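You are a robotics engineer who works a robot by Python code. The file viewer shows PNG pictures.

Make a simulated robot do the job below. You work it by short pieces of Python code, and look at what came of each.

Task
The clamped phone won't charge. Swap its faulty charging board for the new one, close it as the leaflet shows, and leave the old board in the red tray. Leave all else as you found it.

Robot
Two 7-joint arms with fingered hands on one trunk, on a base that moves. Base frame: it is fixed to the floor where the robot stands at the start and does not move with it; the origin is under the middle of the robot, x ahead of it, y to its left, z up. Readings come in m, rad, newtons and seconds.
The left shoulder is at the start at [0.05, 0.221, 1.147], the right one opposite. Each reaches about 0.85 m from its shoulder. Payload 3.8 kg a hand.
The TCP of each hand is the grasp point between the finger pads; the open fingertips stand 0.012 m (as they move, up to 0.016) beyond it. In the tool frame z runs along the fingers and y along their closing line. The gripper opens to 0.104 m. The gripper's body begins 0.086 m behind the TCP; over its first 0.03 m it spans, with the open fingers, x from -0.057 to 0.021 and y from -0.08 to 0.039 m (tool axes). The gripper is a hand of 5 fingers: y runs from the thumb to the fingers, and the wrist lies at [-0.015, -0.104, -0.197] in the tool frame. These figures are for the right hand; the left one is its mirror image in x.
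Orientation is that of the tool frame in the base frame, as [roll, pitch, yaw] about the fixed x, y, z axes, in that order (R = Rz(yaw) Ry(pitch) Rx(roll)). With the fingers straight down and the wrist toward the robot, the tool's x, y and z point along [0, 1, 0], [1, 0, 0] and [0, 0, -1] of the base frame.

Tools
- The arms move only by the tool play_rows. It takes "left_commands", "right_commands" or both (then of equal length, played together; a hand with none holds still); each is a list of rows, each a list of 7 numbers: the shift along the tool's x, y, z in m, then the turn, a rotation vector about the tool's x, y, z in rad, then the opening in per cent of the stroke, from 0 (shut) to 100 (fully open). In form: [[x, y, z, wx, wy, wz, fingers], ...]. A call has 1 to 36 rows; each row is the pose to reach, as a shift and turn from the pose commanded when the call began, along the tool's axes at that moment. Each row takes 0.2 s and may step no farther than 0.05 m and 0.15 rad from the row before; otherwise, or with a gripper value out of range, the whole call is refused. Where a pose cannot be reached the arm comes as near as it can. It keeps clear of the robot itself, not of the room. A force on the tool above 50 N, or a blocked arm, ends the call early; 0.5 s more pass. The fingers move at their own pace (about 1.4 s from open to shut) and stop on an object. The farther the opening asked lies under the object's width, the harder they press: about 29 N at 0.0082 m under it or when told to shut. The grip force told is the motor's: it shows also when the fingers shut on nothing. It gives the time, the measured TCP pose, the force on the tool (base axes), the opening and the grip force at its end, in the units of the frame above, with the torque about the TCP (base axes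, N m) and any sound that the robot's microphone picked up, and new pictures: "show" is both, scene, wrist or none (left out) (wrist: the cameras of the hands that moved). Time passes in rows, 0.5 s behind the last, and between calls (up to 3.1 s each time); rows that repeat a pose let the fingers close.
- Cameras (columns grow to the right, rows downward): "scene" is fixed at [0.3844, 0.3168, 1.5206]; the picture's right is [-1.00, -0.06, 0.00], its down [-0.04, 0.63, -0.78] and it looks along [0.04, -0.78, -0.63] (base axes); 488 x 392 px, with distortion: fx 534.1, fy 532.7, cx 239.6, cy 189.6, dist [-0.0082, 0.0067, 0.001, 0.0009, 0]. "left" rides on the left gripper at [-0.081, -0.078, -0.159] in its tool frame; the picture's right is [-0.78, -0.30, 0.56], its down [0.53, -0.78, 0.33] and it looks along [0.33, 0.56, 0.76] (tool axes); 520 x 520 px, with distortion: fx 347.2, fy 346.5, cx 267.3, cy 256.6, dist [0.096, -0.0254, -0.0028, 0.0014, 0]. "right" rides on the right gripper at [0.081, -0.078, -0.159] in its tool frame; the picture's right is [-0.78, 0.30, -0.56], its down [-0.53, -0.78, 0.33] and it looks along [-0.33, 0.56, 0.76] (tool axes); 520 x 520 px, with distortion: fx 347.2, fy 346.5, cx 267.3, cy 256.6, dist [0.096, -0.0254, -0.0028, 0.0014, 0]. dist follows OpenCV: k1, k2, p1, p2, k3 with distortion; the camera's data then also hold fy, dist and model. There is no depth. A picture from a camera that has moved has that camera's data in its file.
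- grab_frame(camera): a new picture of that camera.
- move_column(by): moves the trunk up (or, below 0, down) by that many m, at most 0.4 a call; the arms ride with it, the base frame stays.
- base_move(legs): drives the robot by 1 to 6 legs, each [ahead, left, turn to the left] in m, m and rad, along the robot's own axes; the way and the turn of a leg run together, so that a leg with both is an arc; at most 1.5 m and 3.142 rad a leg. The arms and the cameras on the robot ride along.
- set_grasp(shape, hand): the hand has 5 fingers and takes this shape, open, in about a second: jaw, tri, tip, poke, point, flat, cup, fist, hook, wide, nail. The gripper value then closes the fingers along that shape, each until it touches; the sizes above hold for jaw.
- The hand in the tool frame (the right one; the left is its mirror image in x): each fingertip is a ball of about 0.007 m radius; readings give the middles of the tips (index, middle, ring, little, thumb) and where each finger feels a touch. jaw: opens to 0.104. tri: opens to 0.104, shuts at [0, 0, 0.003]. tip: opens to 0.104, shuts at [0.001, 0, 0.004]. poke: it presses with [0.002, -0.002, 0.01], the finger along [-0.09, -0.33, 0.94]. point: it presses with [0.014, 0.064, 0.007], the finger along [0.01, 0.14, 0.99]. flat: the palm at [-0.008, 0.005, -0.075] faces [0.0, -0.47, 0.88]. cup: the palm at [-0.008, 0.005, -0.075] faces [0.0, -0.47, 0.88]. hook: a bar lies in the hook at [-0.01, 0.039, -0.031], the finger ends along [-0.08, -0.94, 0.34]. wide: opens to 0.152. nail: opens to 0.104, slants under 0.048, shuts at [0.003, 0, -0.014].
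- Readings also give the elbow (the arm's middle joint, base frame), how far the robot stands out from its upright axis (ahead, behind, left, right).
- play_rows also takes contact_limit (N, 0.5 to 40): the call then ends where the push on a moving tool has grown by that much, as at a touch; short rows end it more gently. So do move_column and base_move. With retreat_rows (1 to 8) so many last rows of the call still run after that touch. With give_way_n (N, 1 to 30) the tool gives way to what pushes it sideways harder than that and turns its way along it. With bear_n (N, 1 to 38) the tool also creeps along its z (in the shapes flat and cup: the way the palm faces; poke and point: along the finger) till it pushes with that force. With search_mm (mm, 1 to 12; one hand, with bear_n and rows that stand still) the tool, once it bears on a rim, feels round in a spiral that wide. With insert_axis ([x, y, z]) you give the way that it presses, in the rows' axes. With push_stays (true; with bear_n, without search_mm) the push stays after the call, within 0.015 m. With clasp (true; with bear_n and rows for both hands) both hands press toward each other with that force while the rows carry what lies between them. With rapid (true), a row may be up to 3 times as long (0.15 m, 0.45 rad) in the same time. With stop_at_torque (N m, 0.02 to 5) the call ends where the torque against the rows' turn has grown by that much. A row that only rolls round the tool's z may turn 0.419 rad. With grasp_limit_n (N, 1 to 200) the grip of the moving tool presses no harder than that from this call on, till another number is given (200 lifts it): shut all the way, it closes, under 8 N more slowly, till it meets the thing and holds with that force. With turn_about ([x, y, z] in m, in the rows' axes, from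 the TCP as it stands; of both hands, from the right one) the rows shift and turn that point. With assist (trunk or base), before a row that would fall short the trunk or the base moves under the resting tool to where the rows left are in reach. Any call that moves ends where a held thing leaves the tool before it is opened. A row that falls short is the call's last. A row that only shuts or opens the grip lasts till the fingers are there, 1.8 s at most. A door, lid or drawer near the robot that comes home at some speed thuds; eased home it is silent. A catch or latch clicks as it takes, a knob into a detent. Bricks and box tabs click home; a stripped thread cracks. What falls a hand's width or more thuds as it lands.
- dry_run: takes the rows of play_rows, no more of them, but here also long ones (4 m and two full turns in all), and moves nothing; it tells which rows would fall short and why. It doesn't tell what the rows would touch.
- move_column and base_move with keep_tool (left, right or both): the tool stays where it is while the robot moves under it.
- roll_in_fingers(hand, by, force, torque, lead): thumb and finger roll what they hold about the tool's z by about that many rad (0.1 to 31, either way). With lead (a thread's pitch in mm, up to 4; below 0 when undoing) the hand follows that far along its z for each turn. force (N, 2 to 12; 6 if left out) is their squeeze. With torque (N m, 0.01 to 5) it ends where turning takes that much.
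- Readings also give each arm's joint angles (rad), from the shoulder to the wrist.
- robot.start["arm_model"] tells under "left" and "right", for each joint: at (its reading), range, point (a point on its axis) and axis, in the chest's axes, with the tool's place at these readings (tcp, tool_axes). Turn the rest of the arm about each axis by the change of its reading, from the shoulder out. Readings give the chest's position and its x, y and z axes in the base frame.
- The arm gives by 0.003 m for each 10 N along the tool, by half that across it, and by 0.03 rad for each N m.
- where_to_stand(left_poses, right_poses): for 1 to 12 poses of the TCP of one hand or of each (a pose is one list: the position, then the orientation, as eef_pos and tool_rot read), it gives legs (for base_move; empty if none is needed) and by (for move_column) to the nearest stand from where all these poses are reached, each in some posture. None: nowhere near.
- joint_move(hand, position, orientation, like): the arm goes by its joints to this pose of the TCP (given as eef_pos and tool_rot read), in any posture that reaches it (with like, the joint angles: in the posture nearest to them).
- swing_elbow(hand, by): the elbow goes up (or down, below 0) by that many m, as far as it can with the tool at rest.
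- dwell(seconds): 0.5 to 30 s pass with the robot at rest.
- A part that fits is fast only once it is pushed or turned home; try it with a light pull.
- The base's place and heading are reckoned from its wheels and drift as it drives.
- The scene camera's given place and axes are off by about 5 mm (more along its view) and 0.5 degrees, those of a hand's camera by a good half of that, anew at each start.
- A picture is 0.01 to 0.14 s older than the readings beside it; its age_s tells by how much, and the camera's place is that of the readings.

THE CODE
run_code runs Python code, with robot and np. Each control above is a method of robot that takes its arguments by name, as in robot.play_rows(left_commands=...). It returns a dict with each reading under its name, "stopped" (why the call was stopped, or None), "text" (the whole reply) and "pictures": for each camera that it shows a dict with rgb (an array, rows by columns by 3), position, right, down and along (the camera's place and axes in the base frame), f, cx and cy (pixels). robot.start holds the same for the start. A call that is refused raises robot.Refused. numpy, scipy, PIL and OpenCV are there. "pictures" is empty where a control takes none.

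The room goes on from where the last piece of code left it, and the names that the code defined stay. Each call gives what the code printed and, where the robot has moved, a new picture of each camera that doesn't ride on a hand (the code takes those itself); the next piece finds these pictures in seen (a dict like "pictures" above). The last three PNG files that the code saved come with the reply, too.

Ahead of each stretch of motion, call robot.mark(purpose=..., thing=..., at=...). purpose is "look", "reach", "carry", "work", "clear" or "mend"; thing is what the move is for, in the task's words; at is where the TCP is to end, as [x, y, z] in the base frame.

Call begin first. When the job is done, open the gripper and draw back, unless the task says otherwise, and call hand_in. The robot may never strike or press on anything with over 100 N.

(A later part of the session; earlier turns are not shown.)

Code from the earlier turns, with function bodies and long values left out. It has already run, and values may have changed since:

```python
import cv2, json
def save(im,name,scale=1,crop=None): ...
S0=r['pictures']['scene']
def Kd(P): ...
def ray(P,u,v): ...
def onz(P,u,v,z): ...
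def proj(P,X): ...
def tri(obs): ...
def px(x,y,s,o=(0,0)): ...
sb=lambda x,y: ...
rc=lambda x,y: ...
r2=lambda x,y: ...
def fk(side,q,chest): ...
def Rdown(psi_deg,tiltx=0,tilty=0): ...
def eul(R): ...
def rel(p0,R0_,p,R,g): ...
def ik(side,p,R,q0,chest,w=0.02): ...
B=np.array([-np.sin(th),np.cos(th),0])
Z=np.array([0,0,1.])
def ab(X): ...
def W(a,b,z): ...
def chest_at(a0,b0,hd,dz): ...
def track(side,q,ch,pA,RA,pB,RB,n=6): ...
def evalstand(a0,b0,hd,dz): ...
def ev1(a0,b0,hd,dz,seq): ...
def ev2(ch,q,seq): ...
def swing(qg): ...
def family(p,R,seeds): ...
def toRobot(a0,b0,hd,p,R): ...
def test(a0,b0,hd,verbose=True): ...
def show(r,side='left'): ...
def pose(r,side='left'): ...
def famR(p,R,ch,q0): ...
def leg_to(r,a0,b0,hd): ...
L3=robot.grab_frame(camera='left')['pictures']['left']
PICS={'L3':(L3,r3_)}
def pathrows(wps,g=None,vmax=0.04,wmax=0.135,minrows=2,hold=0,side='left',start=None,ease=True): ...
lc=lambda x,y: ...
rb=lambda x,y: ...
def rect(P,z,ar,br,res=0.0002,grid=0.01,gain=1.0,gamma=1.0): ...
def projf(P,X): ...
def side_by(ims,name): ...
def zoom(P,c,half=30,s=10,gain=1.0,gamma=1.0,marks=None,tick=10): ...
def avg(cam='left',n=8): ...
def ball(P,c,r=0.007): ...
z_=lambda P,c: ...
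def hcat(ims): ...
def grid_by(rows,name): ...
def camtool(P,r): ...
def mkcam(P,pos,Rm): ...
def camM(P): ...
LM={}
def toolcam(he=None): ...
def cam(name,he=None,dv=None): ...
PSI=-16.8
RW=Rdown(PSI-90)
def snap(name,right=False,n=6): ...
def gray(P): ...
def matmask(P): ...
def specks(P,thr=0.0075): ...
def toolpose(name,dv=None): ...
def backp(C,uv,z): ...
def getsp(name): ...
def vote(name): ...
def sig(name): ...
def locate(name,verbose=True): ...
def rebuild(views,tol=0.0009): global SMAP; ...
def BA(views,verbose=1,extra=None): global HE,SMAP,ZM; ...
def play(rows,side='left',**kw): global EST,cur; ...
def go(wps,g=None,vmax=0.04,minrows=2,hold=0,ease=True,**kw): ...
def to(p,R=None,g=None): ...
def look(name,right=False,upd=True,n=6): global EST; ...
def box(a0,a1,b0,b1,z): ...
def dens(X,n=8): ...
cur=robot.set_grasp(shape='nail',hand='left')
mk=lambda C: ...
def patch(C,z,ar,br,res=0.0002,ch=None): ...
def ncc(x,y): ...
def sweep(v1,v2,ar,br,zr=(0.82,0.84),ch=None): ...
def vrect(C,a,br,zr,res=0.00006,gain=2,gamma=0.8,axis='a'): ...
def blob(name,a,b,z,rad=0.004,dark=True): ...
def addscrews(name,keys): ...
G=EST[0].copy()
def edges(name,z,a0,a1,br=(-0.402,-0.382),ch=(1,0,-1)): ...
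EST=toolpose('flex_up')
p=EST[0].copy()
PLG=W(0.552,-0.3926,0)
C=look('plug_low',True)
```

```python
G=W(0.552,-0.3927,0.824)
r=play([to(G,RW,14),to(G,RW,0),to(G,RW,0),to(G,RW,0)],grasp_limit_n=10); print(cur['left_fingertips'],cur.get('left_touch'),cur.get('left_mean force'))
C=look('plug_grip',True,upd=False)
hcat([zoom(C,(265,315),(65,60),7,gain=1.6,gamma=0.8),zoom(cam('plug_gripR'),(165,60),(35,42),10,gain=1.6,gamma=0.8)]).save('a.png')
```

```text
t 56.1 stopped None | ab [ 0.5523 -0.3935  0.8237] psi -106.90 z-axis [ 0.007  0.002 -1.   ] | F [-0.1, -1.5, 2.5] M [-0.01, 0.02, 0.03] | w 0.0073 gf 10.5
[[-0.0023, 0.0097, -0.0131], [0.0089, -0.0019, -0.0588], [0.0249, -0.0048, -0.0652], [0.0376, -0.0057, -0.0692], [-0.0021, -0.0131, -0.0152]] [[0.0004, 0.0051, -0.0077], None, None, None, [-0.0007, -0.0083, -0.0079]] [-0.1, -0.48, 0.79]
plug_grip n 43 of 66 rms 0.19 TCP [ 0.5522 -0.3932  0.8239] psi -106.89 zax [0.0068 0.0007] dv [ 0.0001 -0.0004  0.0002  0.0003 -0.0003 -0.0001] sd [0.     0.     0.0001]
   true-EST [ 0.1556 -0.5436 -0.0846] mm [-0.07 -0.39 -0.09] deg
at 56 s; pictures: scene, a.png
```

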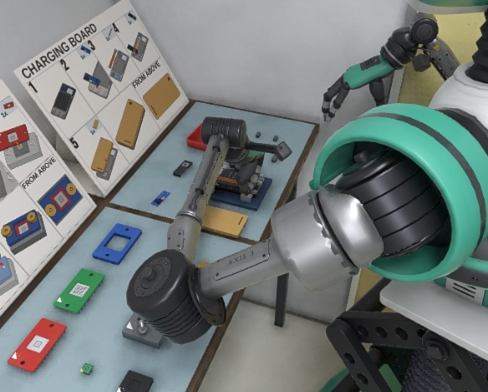

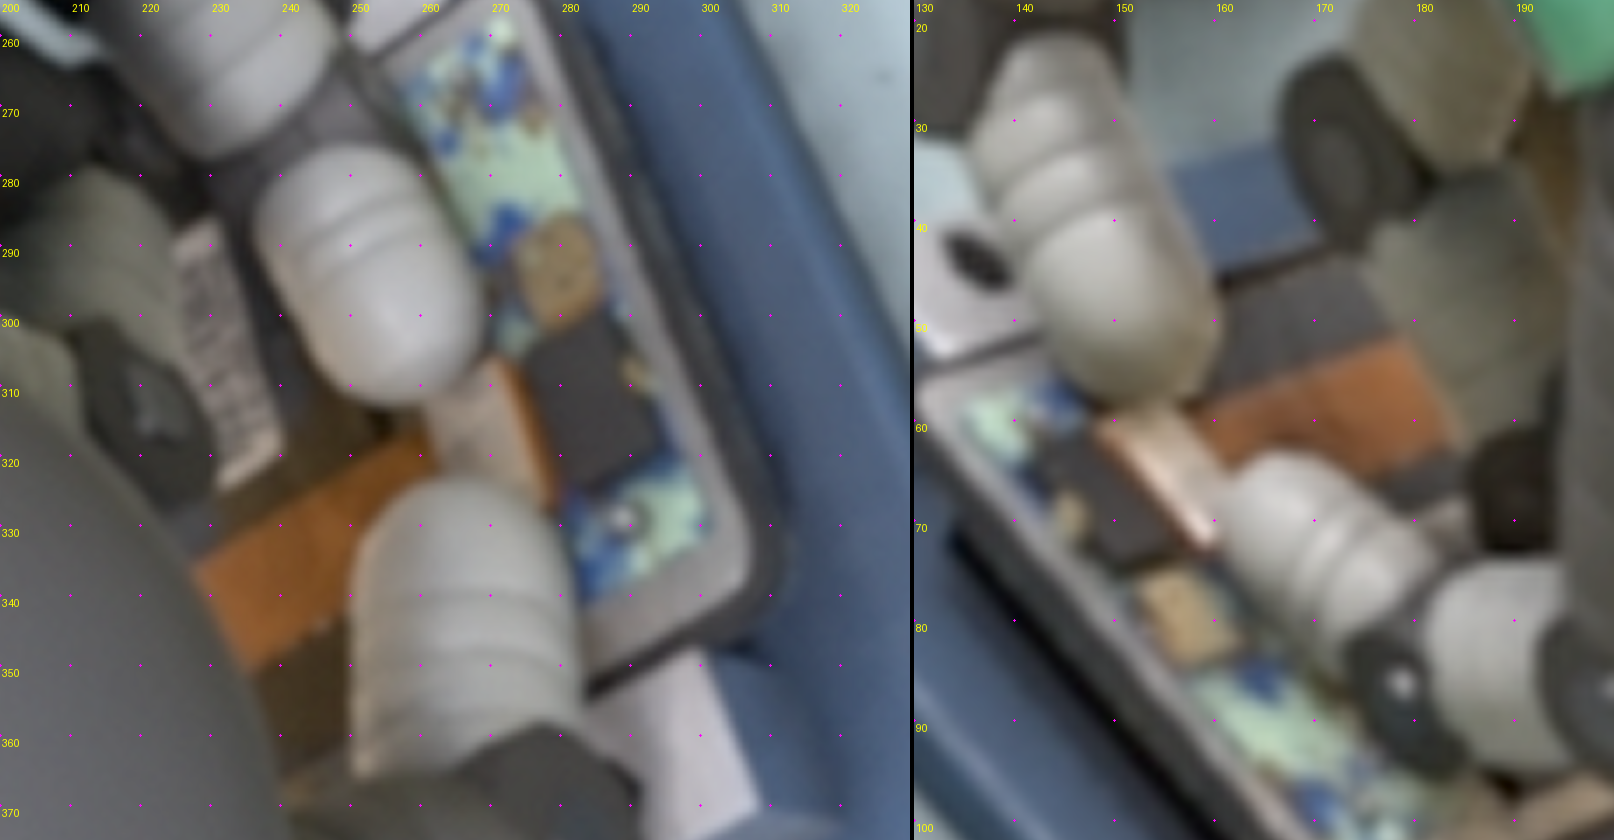

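```python
robot.mark(purpose='work',thing='flex cable: unplug it',at=list(G+0.0035*Z))
r=play([to(G+dz*Z,RW,0) for dz in (0.0007,0.0014,0.0021,0.0028,0.0035,0.0035,0.0035)],contact_limit=15); print(cur['left_fingertips'],cur.get('left_touch'),cur.get('left_mean force'))
C=look('plug_up',True,upd=False)
hcat([zoom(C,(255,315),(55,60),7,gain=1.6,gamma=0.8),zoom(cam('plug_upR'),(180,55),(45,42),9,gain=1.6,gamma=0.8)]).save('a.png')
```

```text
t 57.7 stopped None | ab [ 0.5515 -0.3926  0.8252] psi -106.90 z-axis [ 0.007  0.004 -1.   ] | F [0.1, -1.5, -0.2] M [0.02, 0.0, -0.02] | w 0.0069 gf 10.2
    ['heard: pop']
[[-0.0023, 0.0097, -0.0131], [0.0089, -0.0019, -0.0588], [0.0249, -0.0048, -0.0652], [0.0376, -0.0057, -0.0692], [-0.0021, -0.0131, -0.0152]] [[-0.0001, 0.0039, -0.007], None, None, None, [0.0002, -0.008, -0.008]] [0.71, -0.64, -0.63]
plug_up n 42 of 68 rms 0.17 TCP [ 0.5516 -0.3924  0.826 ] psi -106.91 zax [0.0053 0.0021] dv [ 0.0001  0.0002  0.0004 -0.0002 -0.      0.0007] sd [0.     0.     0.0001]
   true-EST [-0.3582  0.3338 -1.5344] mm [ 0.03 -0.32 -0.11] deg
at 58 s; pictures: scene, a.png
```

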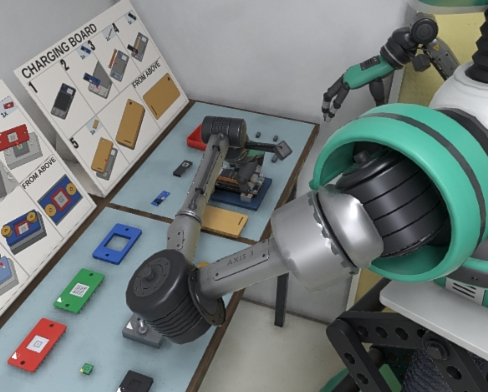

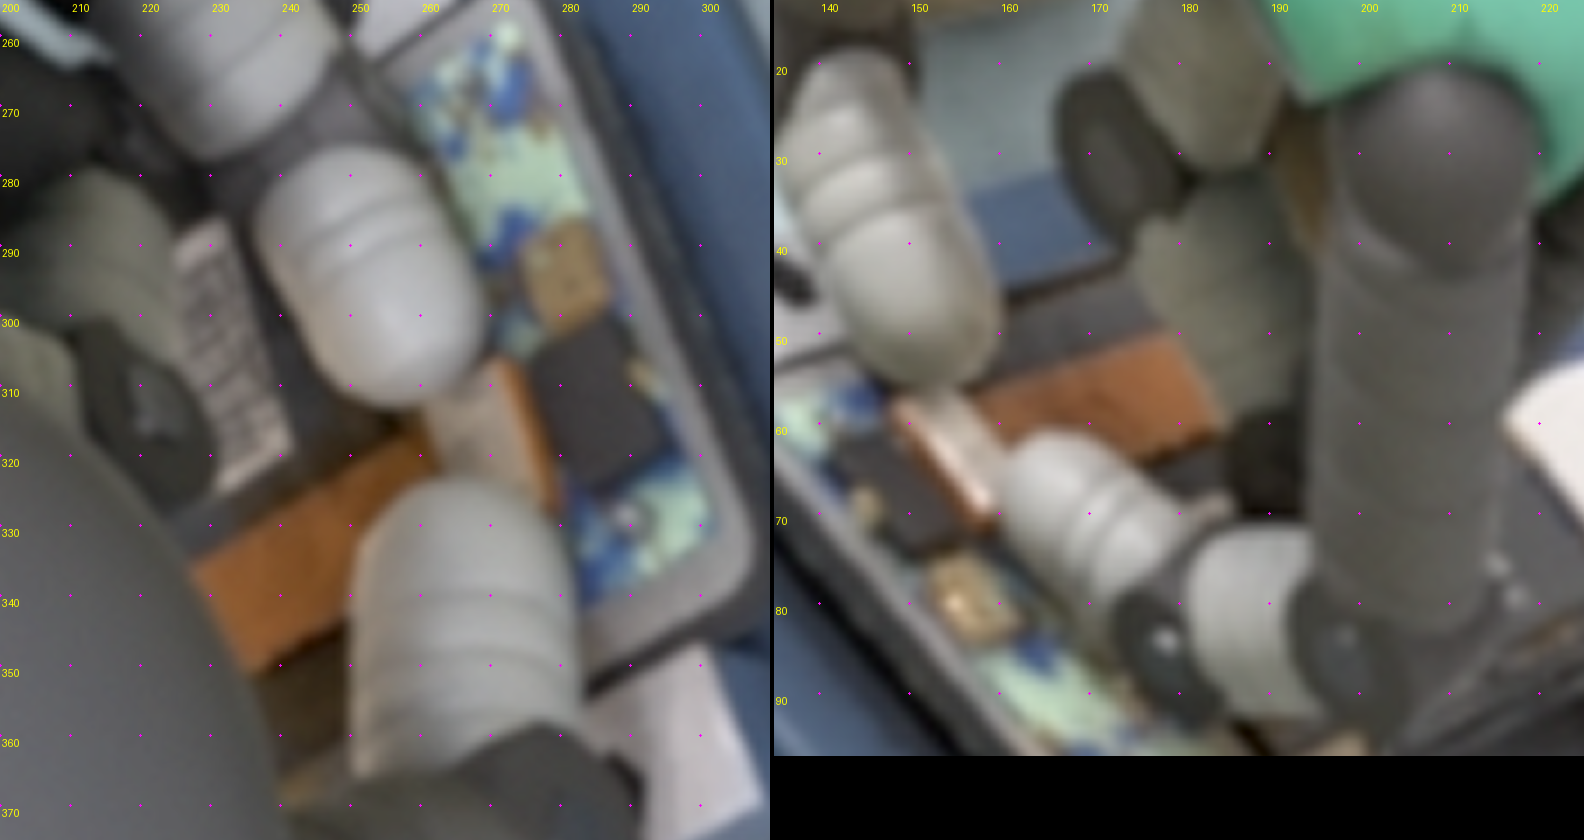

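```python
r=play([to(G+dz*Z,RW,0) for dz in (0.005,0.0065,0.0085)],contact_limit=4); print(cur.get('left_touch'))
C=look('plug_up2',True,upd=True)
def inhand_strip(name,xs=(0.006,0.012,0.018)):
    P=dict(toolcam()); im=PICS[name][0]['f32']; out=[]
    for x in xs:
        ys=np.arange(-0.012,0.012,0.00005); g=0
        for dx in np.linspace(-0.001,0.001,5):
            uv=projf(P,np.c_[np.full(len(ys),x+dx),ys,np.full(len(ys),-0.0077)]).astype(np.float32)
            g=g+cv2.remap(im,uv[None,:,0],uv[None,:,1],cv2.INTER_CUBIC)[0]@np.array([1,0,-1.])
        i=np.nonzero(g>(np.percentile(g,10)+np.percentile(g,85))/2)[0]; out.append((round(ys[i[0]]*1000,2),round(ys[i[-1]]*1000,2)))
    return out
for k in ('plug_grip','plug_up','plug_up2'): print(k,inhand_strip(k,(0.004,0.012,0.02)))
hcat([zoom(C,(255,315),(55,60),7,gain=1.6,gamma=0.8),zoom(cam('plug_up2R'),(180,50),(45,42),9,gain=1.6,gamma=0.8)]).save('a.png')
```

```text
t 58.7 stopped None | ab [ 0.5521 -0.3931  0.8314] psi -106.90 z-axis [ 0.007  0.002 -1.   ] | F [-0.5, 0.1, 0.5] M [-0.02, 0.02, 0.02] | w 0.0069 gf 10.1
[[-0.0015, 0.0046, -0.0071], None, None, None, [-0.0008, -0.0077, -0.0069]]
plug_up2 n 38 of 65 rms 0.17 TCP [ 0.5521 -0.3927  0.8317] psi -106.87 zax [0.0061 0.001 ] dv [-0.0003 -0.0001  0.0002  0.0003 -0.0002 -0.0009] sd [0.     0.     0.0001]
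   true-EST [ 0.1441  0.0042 -0.8304] mm [-0.04 -0.35 -0.07] deg
plug_grip [(np.float64(-1.7), np.float64(4.05)), (np.float64(-6.75), np.float64(3.6)), (np.float64(-7.0), np.float64(3.5))]
plug_up [(np.float64(-1.75), np.float64(4.1)), (np.float64(-6.8), np.float64(3.45)), (np.float64(-7.25), np.float64(3.15))]
plug_up2 [(np.float64(-1.85), np.float64(3.5)), (np.float64(-7.55), np.float64(2.8)), (np.float64(-7.5), np.float64(2.6))]
at 59 s; pictures: scene, a.png
```

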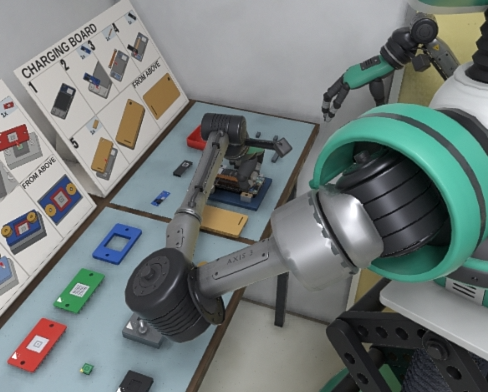

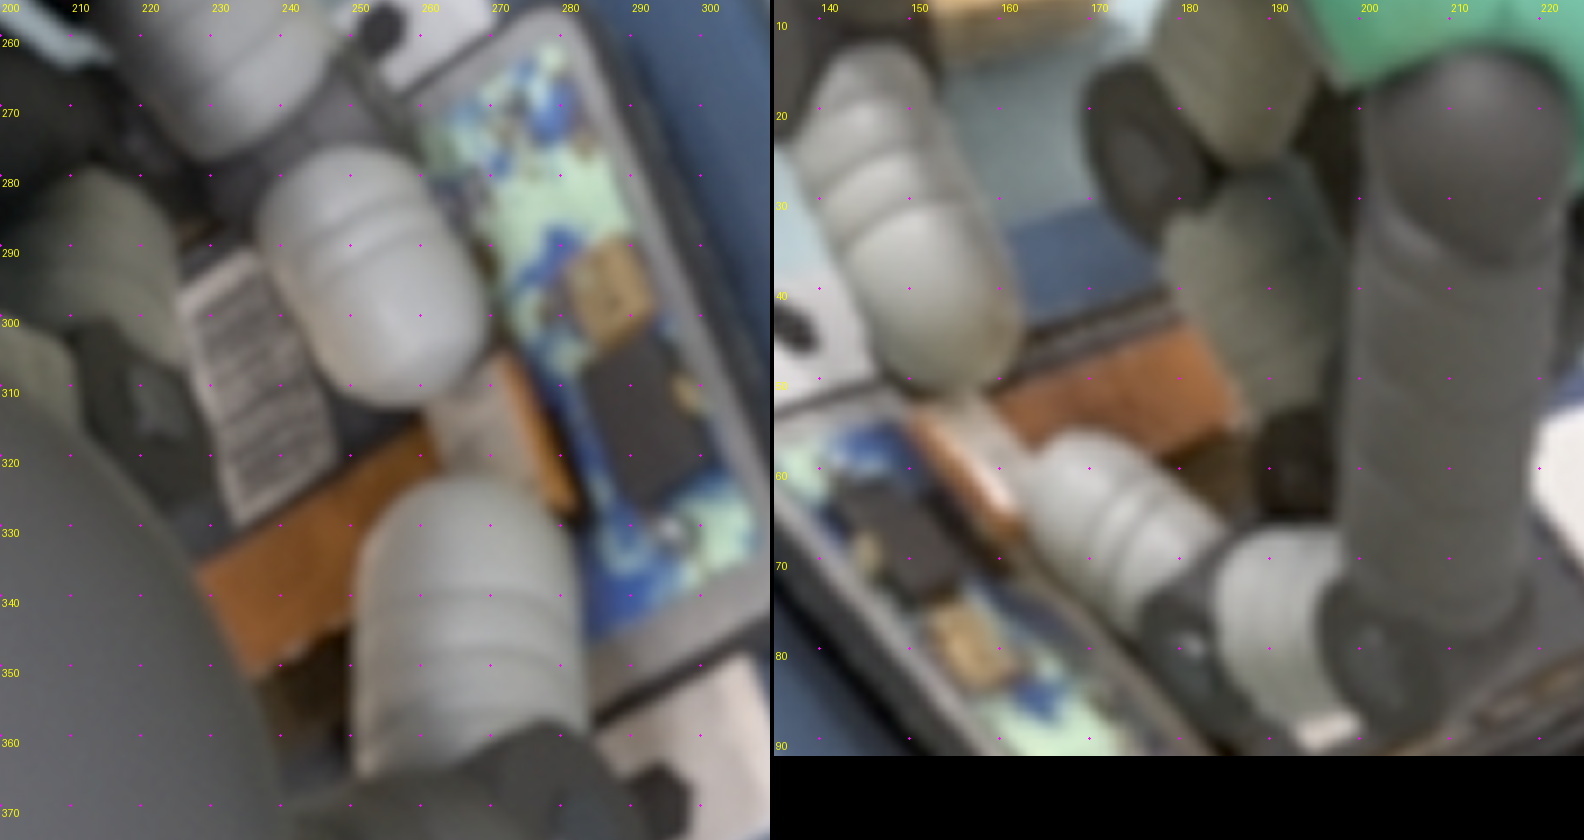

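```python
Sx=avg('scene',10)
hcat([zoom(Sx,(228,182),(32,26),14,gain=1.6,gamma=0.8),zoom(cam('plug_up2R'),(205,45),(35,42),9,gain=2,gamma=0.7)]).save('a.png')
for k in ('plug_grip','plug_up','plug_up2'): print(k,[tuple(map(float,e)) for e in inhand_strip(k,(0.006,0.009,0.012,0.015,0.018,0.021,0.023))])
def edges2(name,z,a0,a1,br=(-0.405,-0.375),ch=(1,0,-1)):
    g=patch(cam(name),z,(a0,a1),br,0.00005,ch).mean(0); i=np.nonzero(g>(np.percentile(g,10)+np.percentile(g,85))/2)[0]
    return round(br[1]-i[0]*0.00005,4),round(br[1]-i[-1]*0.00005,4)
for k in ('plug_gripR','plug_upR','plug_up2R'):
    dz=toolpose(k[:-1])[0][2]-toolpose('plug_grip')[0][2]
    print(k,round(dz,4),[tuple(map(float,edges2(k,0.8316+dz,a,a+0.002))) for a in (0.556,0.561,0.566,0.571,0.574)])
```

```text
plug_grip [(-2.15, 3.95), (-4.05, 3.5), (-6.75, 3.6), (-6.8, 3.4), (-7.0, 3.55), (-6.8, 3.4), (-5.2, 3.55)]
plug_up [(-2.25, 3.85), (-4.75, 3.7), (-6.8, 3.45), (-7.0, 3.35), (-6.95, 3.3), (-7.15, 3.15), (-5.2, 3.6)]
plug_up2 [(-2.65, 3.4), (-4.85, 2.8), (-7.55, 2.8), (-7.6, 2.8), (-7.45, 2.6), (-7.35, 2.75), (-5.65, 3.2)]
plug_gripR 0.0 [(-0.3807, -0.3927), (-0.3788, -0.3936), (-0.3866, -0.3974), (-0.3866, -0.397), (-0.3866, -0.3969)]
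plug_upR 0.0021 [(-0.3855, -0.392), (-0.3859, -0.3936), (-0.3862, -0.3972), (-0.3862, -0.3972), (-0.3863, -0.3972)]
plug_up2R 0.0078 [(-0.3798, -0.3919), (-0.3854, -0.3926), (-0.3853, -0.3975), (-0.3848, -0.4031), (-0.3849, -0.4014)]
at 59 s; pictures: a.png
```

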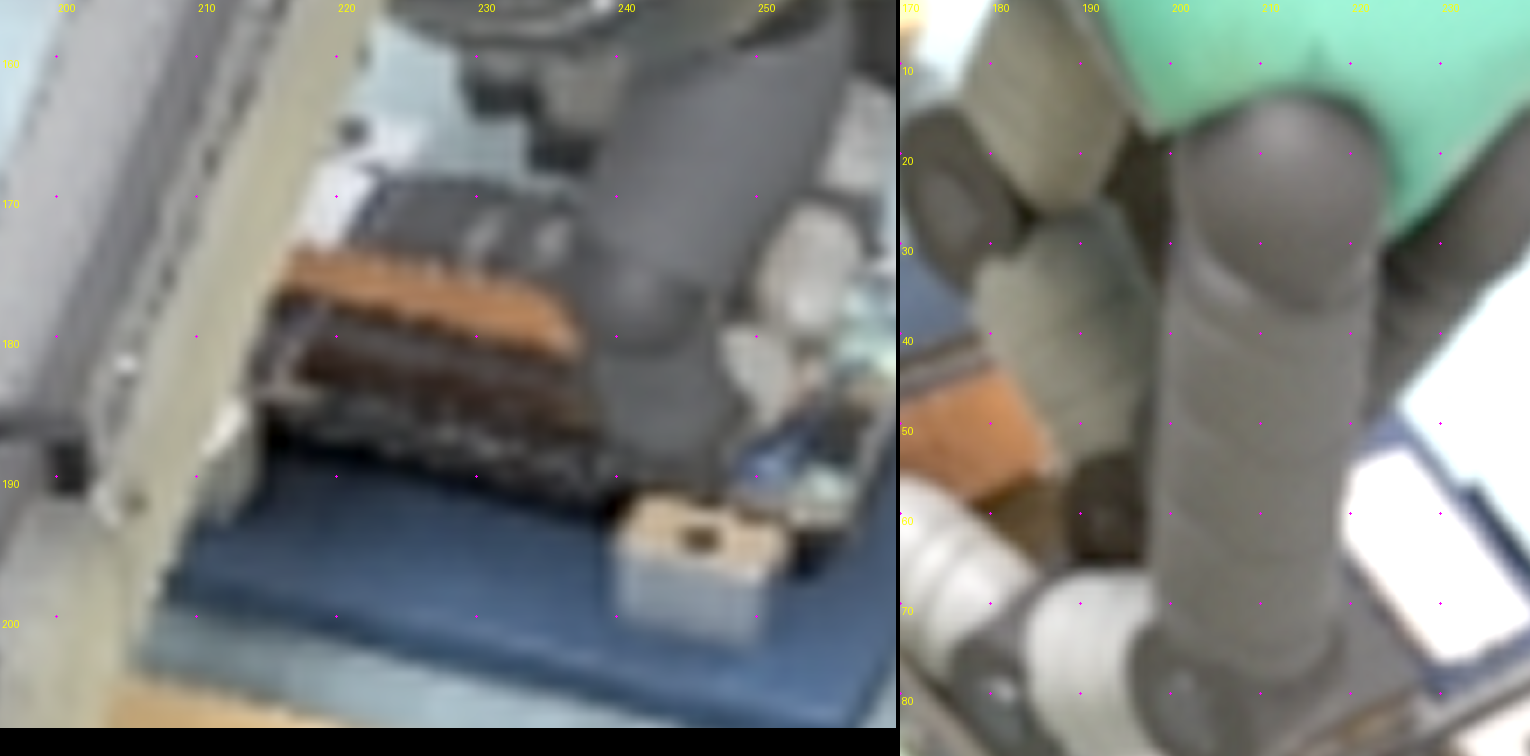

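```python
off=np.array([246.1,194.5])-projf(Sx,LM['sNL'])[0]; print(off)
mk=[]
for zf in (0.8394,0.8316):
    L=np.linspace(W(0.548,-0.391,0.8394),W(0.629,-0.391,zf),12); mk.append(projf(Sx,L)+off)
zoom(Sx,(230,182),(24,16),26,gain=1.6,gamma=0.8,marks=mk+[projf(Sx,LM[k])[0]+off for k in ('sFR','sFL','sNL')]).save('a.png')
```

```text
[ 1.8127 -5.5341]
at 59 s; pictures: a.png
```

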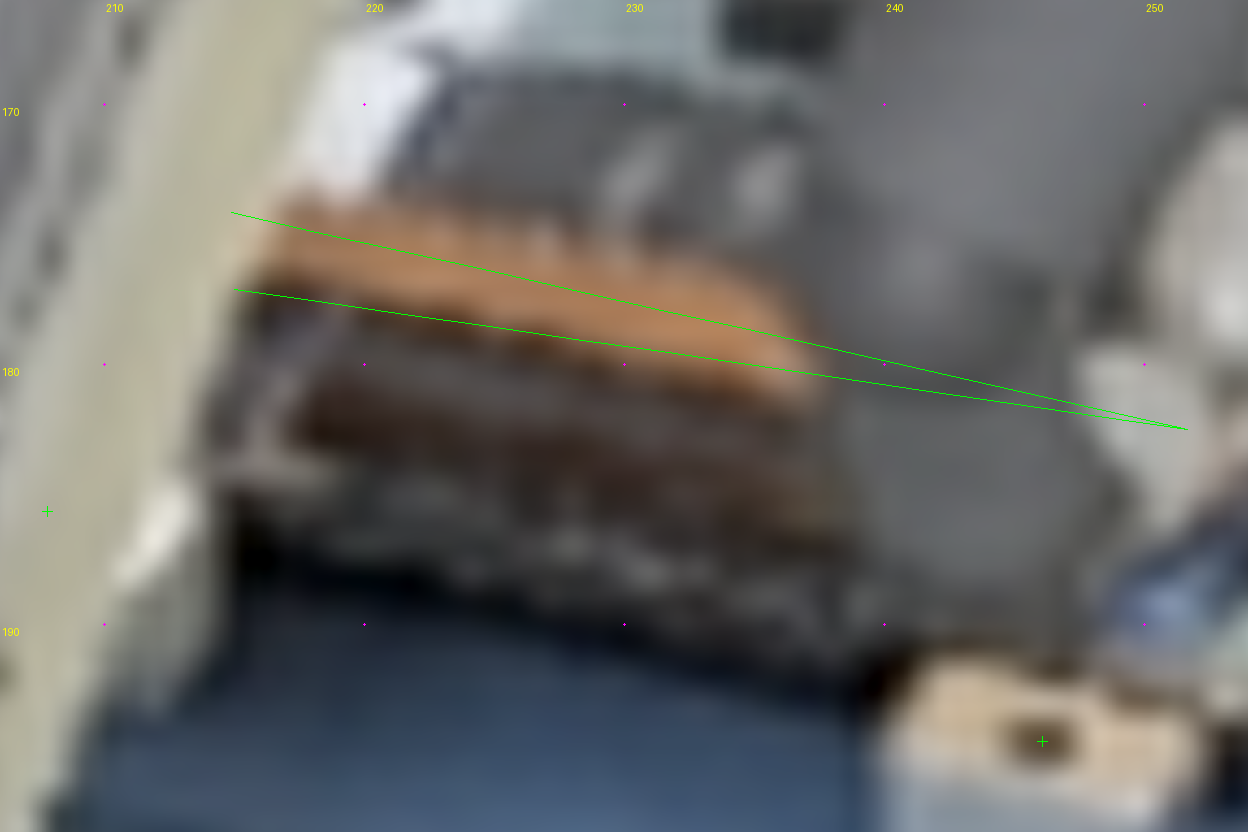

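```python
print('short near rest',ab(onz(cam('cov_pre'),241.5,115,0.809)),ab(onz(cam('cov_pre'),207,145.5,0.809)))
REST=W(0.552,-0.6135,0)
robot.mark(purpose='carry',thing='flex cable, to the small rests',at=list(REST+0.8015*Z))
wps=[(W(0.552,-0.395,0.843),RW),(W(0.552,-0.42,0.848),RW),(W(0.552,-0.58,0.84),RW),(REST+0.825*Z,RW),(REST+0.808*Z,RW)]
rows=pathrows(wps,vmax=0.025,start=EST); print(robot.dry_run(left_commands=rows+[to(REST+0.80*Z,RW)])['text'].split('\n')[0])
play(rows); print(cur.get('left_touch'),cur['left_joint angles'])
C=look('rest_pre',True); save(C,'l.png',2); save(PICS['rest_preR'][0],'r.png',2)
```

```text
short near rest [ 0.5657 -0.6079  0.809 ] [ 0.6092 -0.6091  0.809 ]
every row is in reach
t 61.5 stopped None | ab [ 0.5535 -0.6135  0.8088] psi -106.44 z-axis [-0.001 -0.001 -1.   ] | F [0.2, -0.2, -0.1] M [-0.02, -0.03, 0.0] | w 0.0068 gf 10.4
[[-0.0012, 0.0054, -0.0069], None, None, None, [-0.0009, -0.0083, -0.0065]] [1.178, -0.024, -1.19, 1.089, 1.028, -0.99, -0.18]
rest_pre n 15 of 68 rms 0.23 TCP [ 0.5534 -0.6125  0.808 ] psi -106.33 zax [-0.0017 -0.0011] dv [-0.0002  0.0007 -0.0001  0.0003  0.      0.001 ] sd [0.0001 0.0001 0.0001]
   true-EST [1.3695 0.9797 0.0114] mm [-0.03  0.11  0.47] deg
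at 62 s; pictures: scene, l.png, r.png
```

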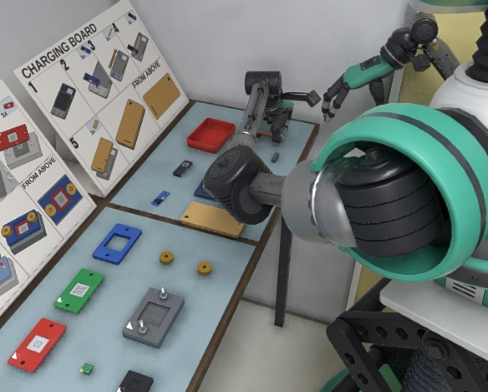

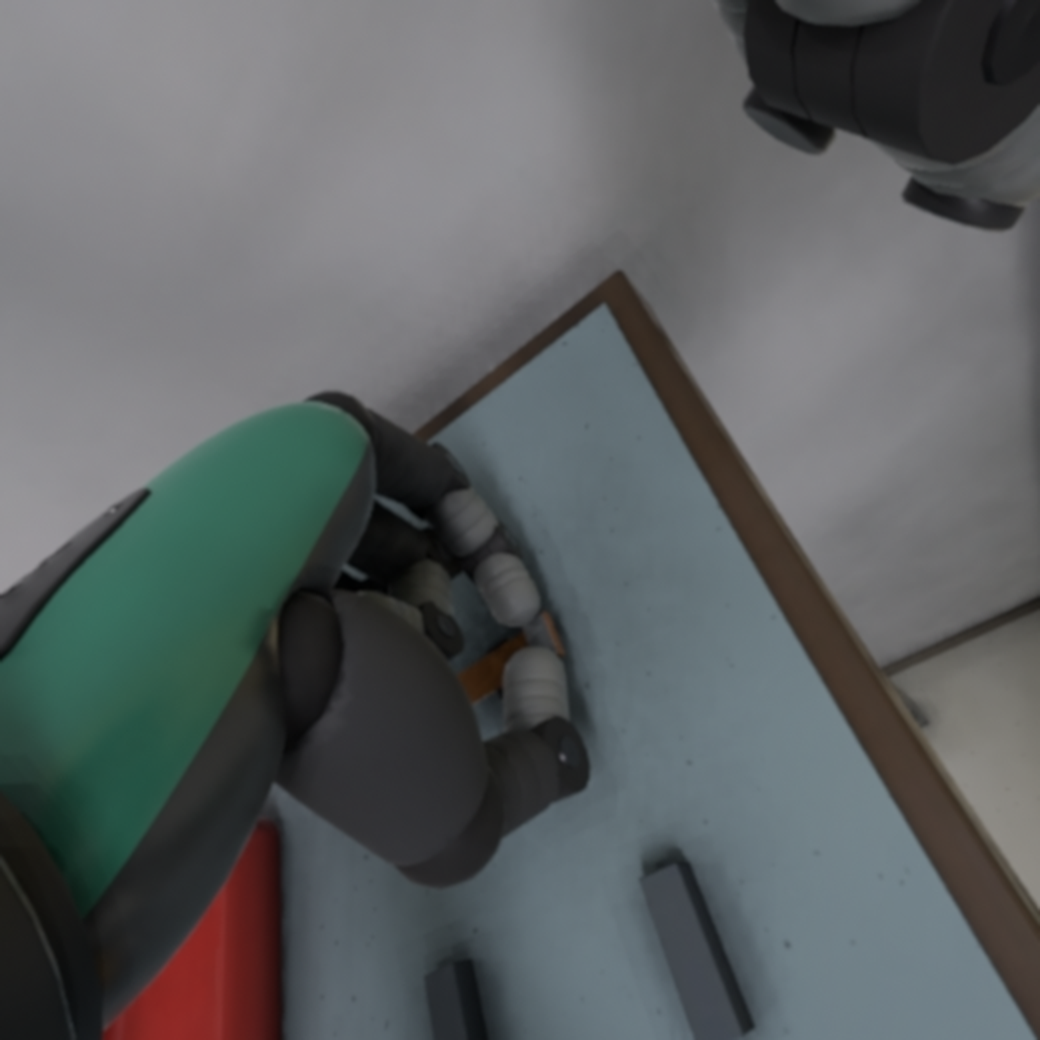

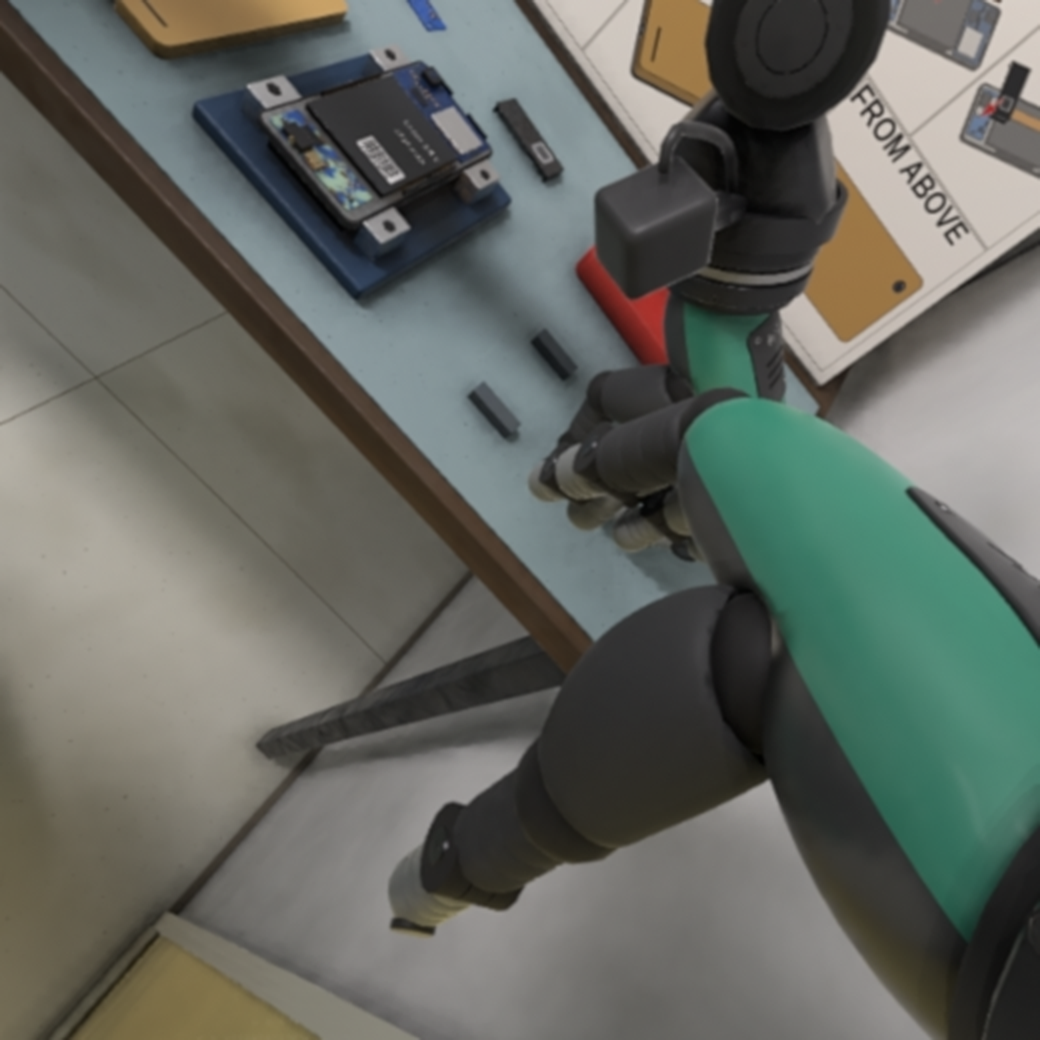

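```python
hcat([rect(cam(k),0.809,(0.535,0.64),(-0.635,-0.59),0.00016,gain=1.6,grid=0.005) for k in ('cov_pre','L3','flex_pre','rest_pre')]).save('a.png')
REST=W(0.552,-0.614,0)
r=play([to(REST+z*Z,RW) for z in (0.8055,0.8035,0.8022,0.8015)],contact_limit=2); print(cur.get('left_touch'))
C=look('rest_on',False,upd=True); print(inhand_strip('rest_pre',(0.009,0.015,0.021)),inhand_strip('rest_on',(0.009,0.015,0.021)))
hcat([zoom(cam('rest_pre'),(255,325),(40,40),9,gain=2,gamma=0.8),zoom(C,(255,325),(40,40),9,gain=2,gamma=0.8)]).save('b.png')
```

```text
t 62.6 stopped None | ab [ 0.5508 -0.6159  0.801 ] psi -106.90 z-axis [-0.001 -0.002 -1.   ] | F [0.7, -0.8, 1.0] M [0.0, 0.0, 0.01] | w 0.0073 gf 10.4
[[-0.0013, 0.0055, -0.0079], None, None, None, [-0.001, -0.0081, -0.0082]]
rest_on n 16 of 67 rms 0.25 TCP [ 0.551  -0.6144  0.8009] psi -106.83 zax [-0.0006 -0.0018] dv [ 0.0001  0.0012  0.0003  0.0004 -0.0011  0.0005] sd [0.0001 0.0001 0.0002]
   true-EST [-1.0022 -0.3947 -0.6458] mm [-0.09  0.06 -0.03] deg
[(np.float64(-4.25), np.float64(3.15)), (np.float64(-7.5), np.float64(2.75)), (np.float64(-7.2), np.float64(2.65))] [(np.float64(-3.2), np.float64(4.75)), (np.float64(-5.1), np.float64(5.65)), (np.float64(-3.95), np.float64(6.45))]
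at 63 s; pictures: scene, a.png, b.png
```

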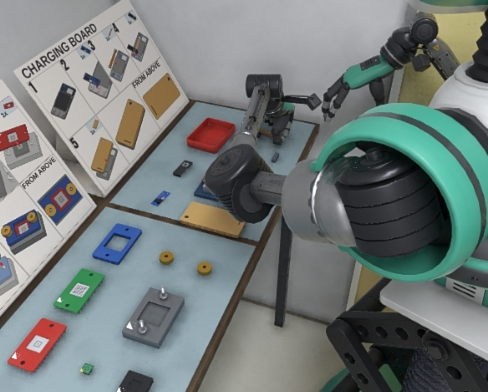

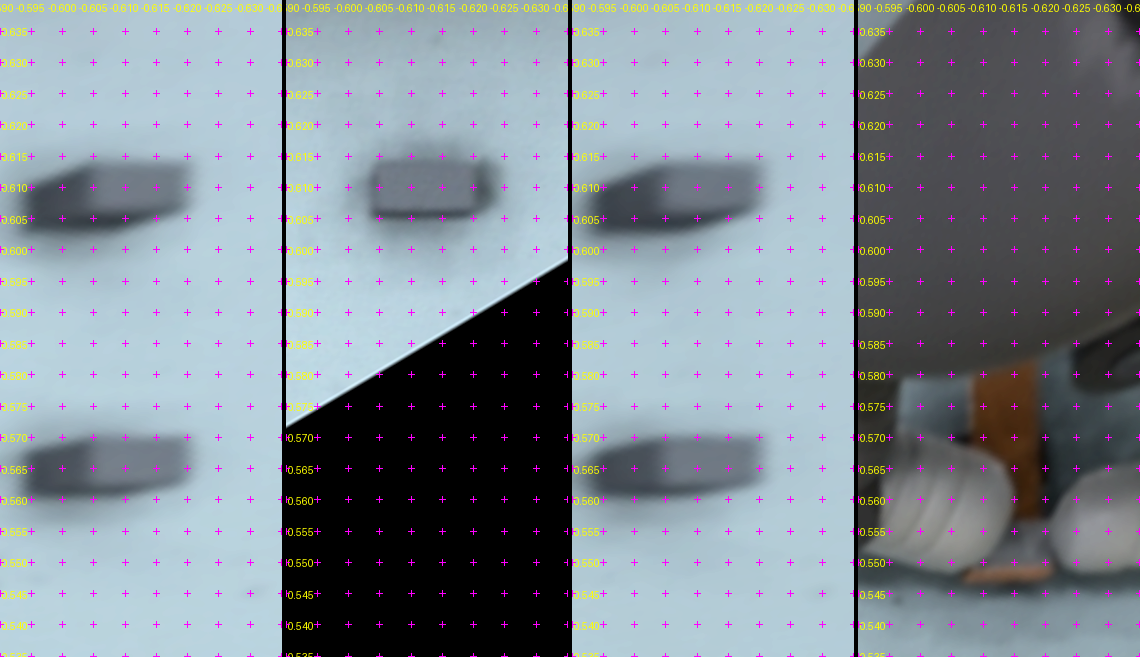

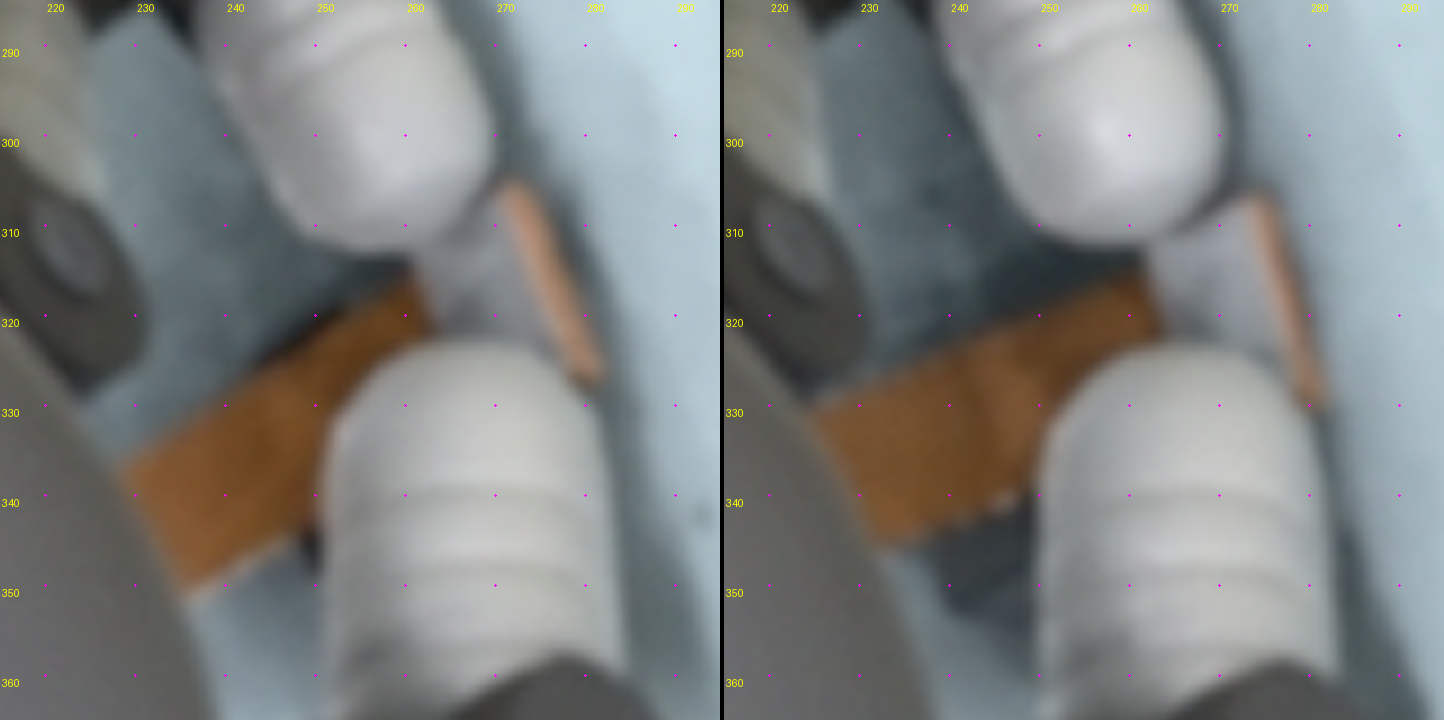

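```python
Sx=avg('scene',10)
mk=[projf(Sx,np.linspace(W(0.547,-0.612,0.8092),W(0.63,-0.612,0.8092),5))+off]
hcat([zoom(Sx,(268,136),(26,22),16,gain=1.6,gamma=0.8,marks=mk),zoom(S0,(268,136),(20,22),16,gain=1.6,gamma=0.8,marks=mk)]).save('a.png')
hcat([rect(cam(k),0.809,(0.535,0.59),(-0.635,-0.59),0.0001,gain=2,grid=0.005) for k in ('rest_pre','rest_on')]).save('b.png')
```

```text
at 63 s; pictures: a.png, b.png
```

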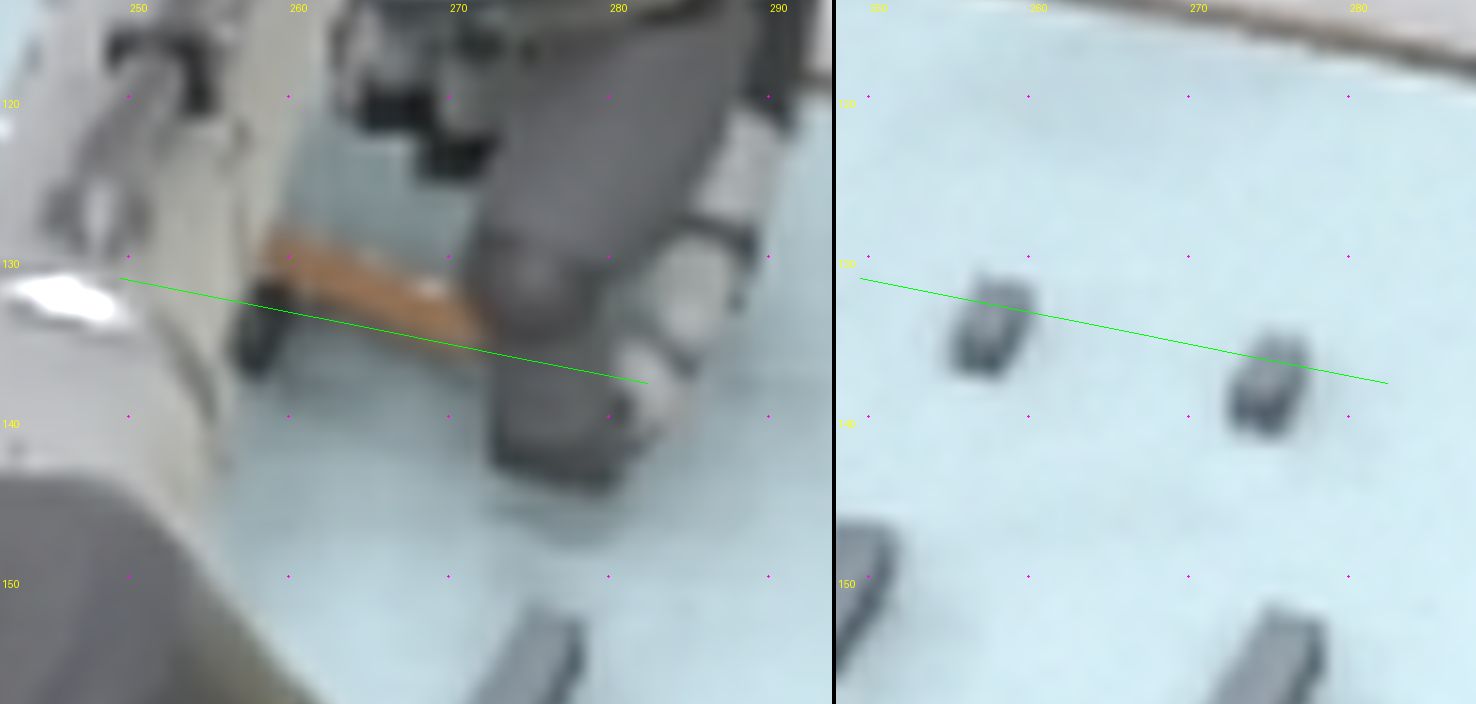

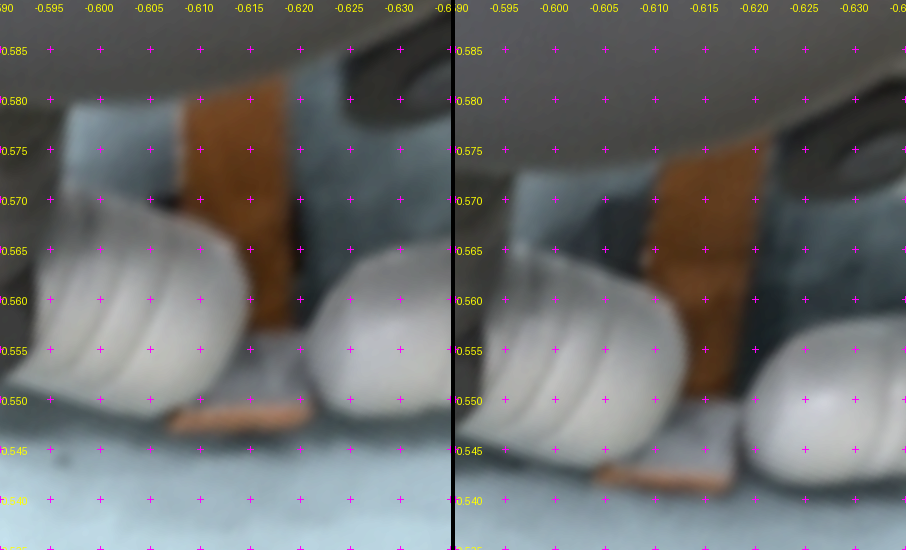

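```python
robot.mark(purpose='mend',thing='flex cable: level it on the rests',at=list(REST+0.8028*Z))
REST=W(0.552,-0.614,0)
r=play([to(REST+z*Z,RW) for z in (0.8022,0.8032)]); print(cur.get('left_touch'))
C=look('rest_on2',False,upd=True); print(inhand_strip('rest_on2',(0.009,0.015,0.021)))
Sx=avg('scene',10)
hcat([zoom(Sx,(268,136),(26,22),14,gain=1.6,gamma=0.8,marks=mk),rect(C,0.809,(0.535,0.59),(-0.635,-0.59),0.0001,gain=2,grid=0.005)]).save('a.png')
```

```text
t 63.1 stopped None | ab [ 0.5508 -0.616   0.8015] psi -106.90 z-axis [-0.001 -0.001 -1.   ] | F [-0.2, -0.5, 0.3] M [-0.01, 0.02, -0.02] | w 0.0071 gf 10.0
[[-0.0012, 0.0048, -0.0079], None, None, None, [-0.0012, -0.0078, -0.0075]]
rest_on2 n 17 of 66 rms 0.24 TCP [ 0.5511 -0.6144  0.8013] psi -106.86 zax [-0.0012 -0.0004] dv [ 0.0005  0.0006  0.0007  0.0001 -0.0008  0.    ] sd [0.0001 0.0001 0.0002]
   true-EST [-0.9494 -0.4393 -1.8505] mm [-0.    0.07 -0.06] deg
[(np.float64(-3.15), np.float64(4.65)), (np.float64(-5.15), np.float64(5.3)), (np.float64(-4.2), np.float64(6.2))]
at 63 s; pictures: scene, a.png
```

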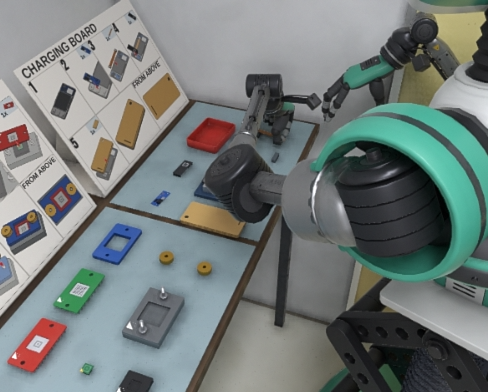

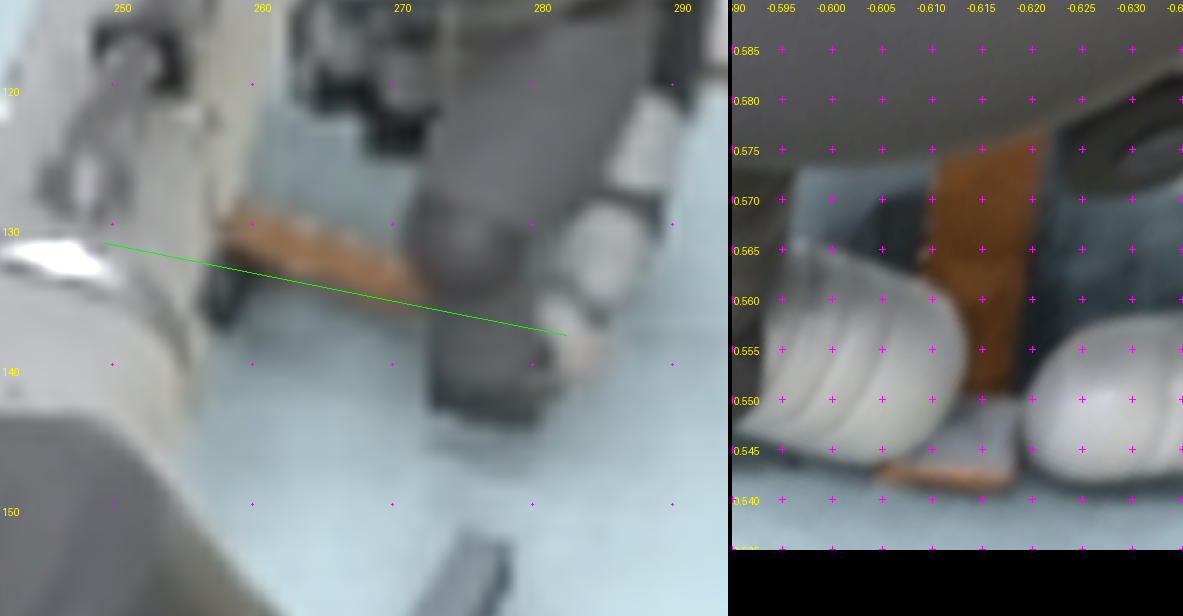

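```python
p,R=EST; piv=np.array([-0.0035,-0.002,-0.0077]); Pw=p+R@piv+0.0006*Z
rows=[]
for d in (2,4.5,6.5,7):
    Rn=Rdown(PSI-90+d); rows.append(to(Pw-Rn@piv,Rn))
r=play(rows); print(cur.get('left_touch'))
C=look('rest_on3',False,upd=True); print(inhand_strip('rest_on3',(0.009,0.015,0.021)))
Sx=avg('scene',10)
hcat([zoom(Sx,(268,136),(26,22),14,gain=1.6,gamma=0.8,marks=mk),rect(C,0.809,(0.535,0.59),(-0.635,-0.59),0.0001,gain=2,grid=0.005)]).save('a.png')
```

```text
t 64.3 stopped None | ab [ 0.5511 -0.6159  0.8024] psi -99.91 z-axis [ 0.005  0.002 -1.   ] | F [-0.7, 0.3, -0.4] M [0.0, 0.03, -0.04] | w 0.0071 gf 9.7
[[-0.0009, 0.0047, -0.007], None, None, None, [-0.0016, -0.0079, -0.0071]]
rest_on3 n 15 of 58 rms 0.28 TCP [ 0.5521 -0.6146  0.8035] psi -99.92 zax [0.0062 0.003 ] dv [ 0.0008  0.0008  0.0006  0.0011 -0.0025 -0.0006] sd [0.0001 0.0001 0.0002]
   true-EST [ 0.794  -0.6056  1.5106] mm [ 0.06 -0.39 -0.12] deg
[(np.float64(-3.5), np.float64(4.65)), (np.float64(-5.5), np.float64(5.4)), (np.float64(-4.2), np.float64(6.1))]
at 64 s; pictures: scene, a.png
```

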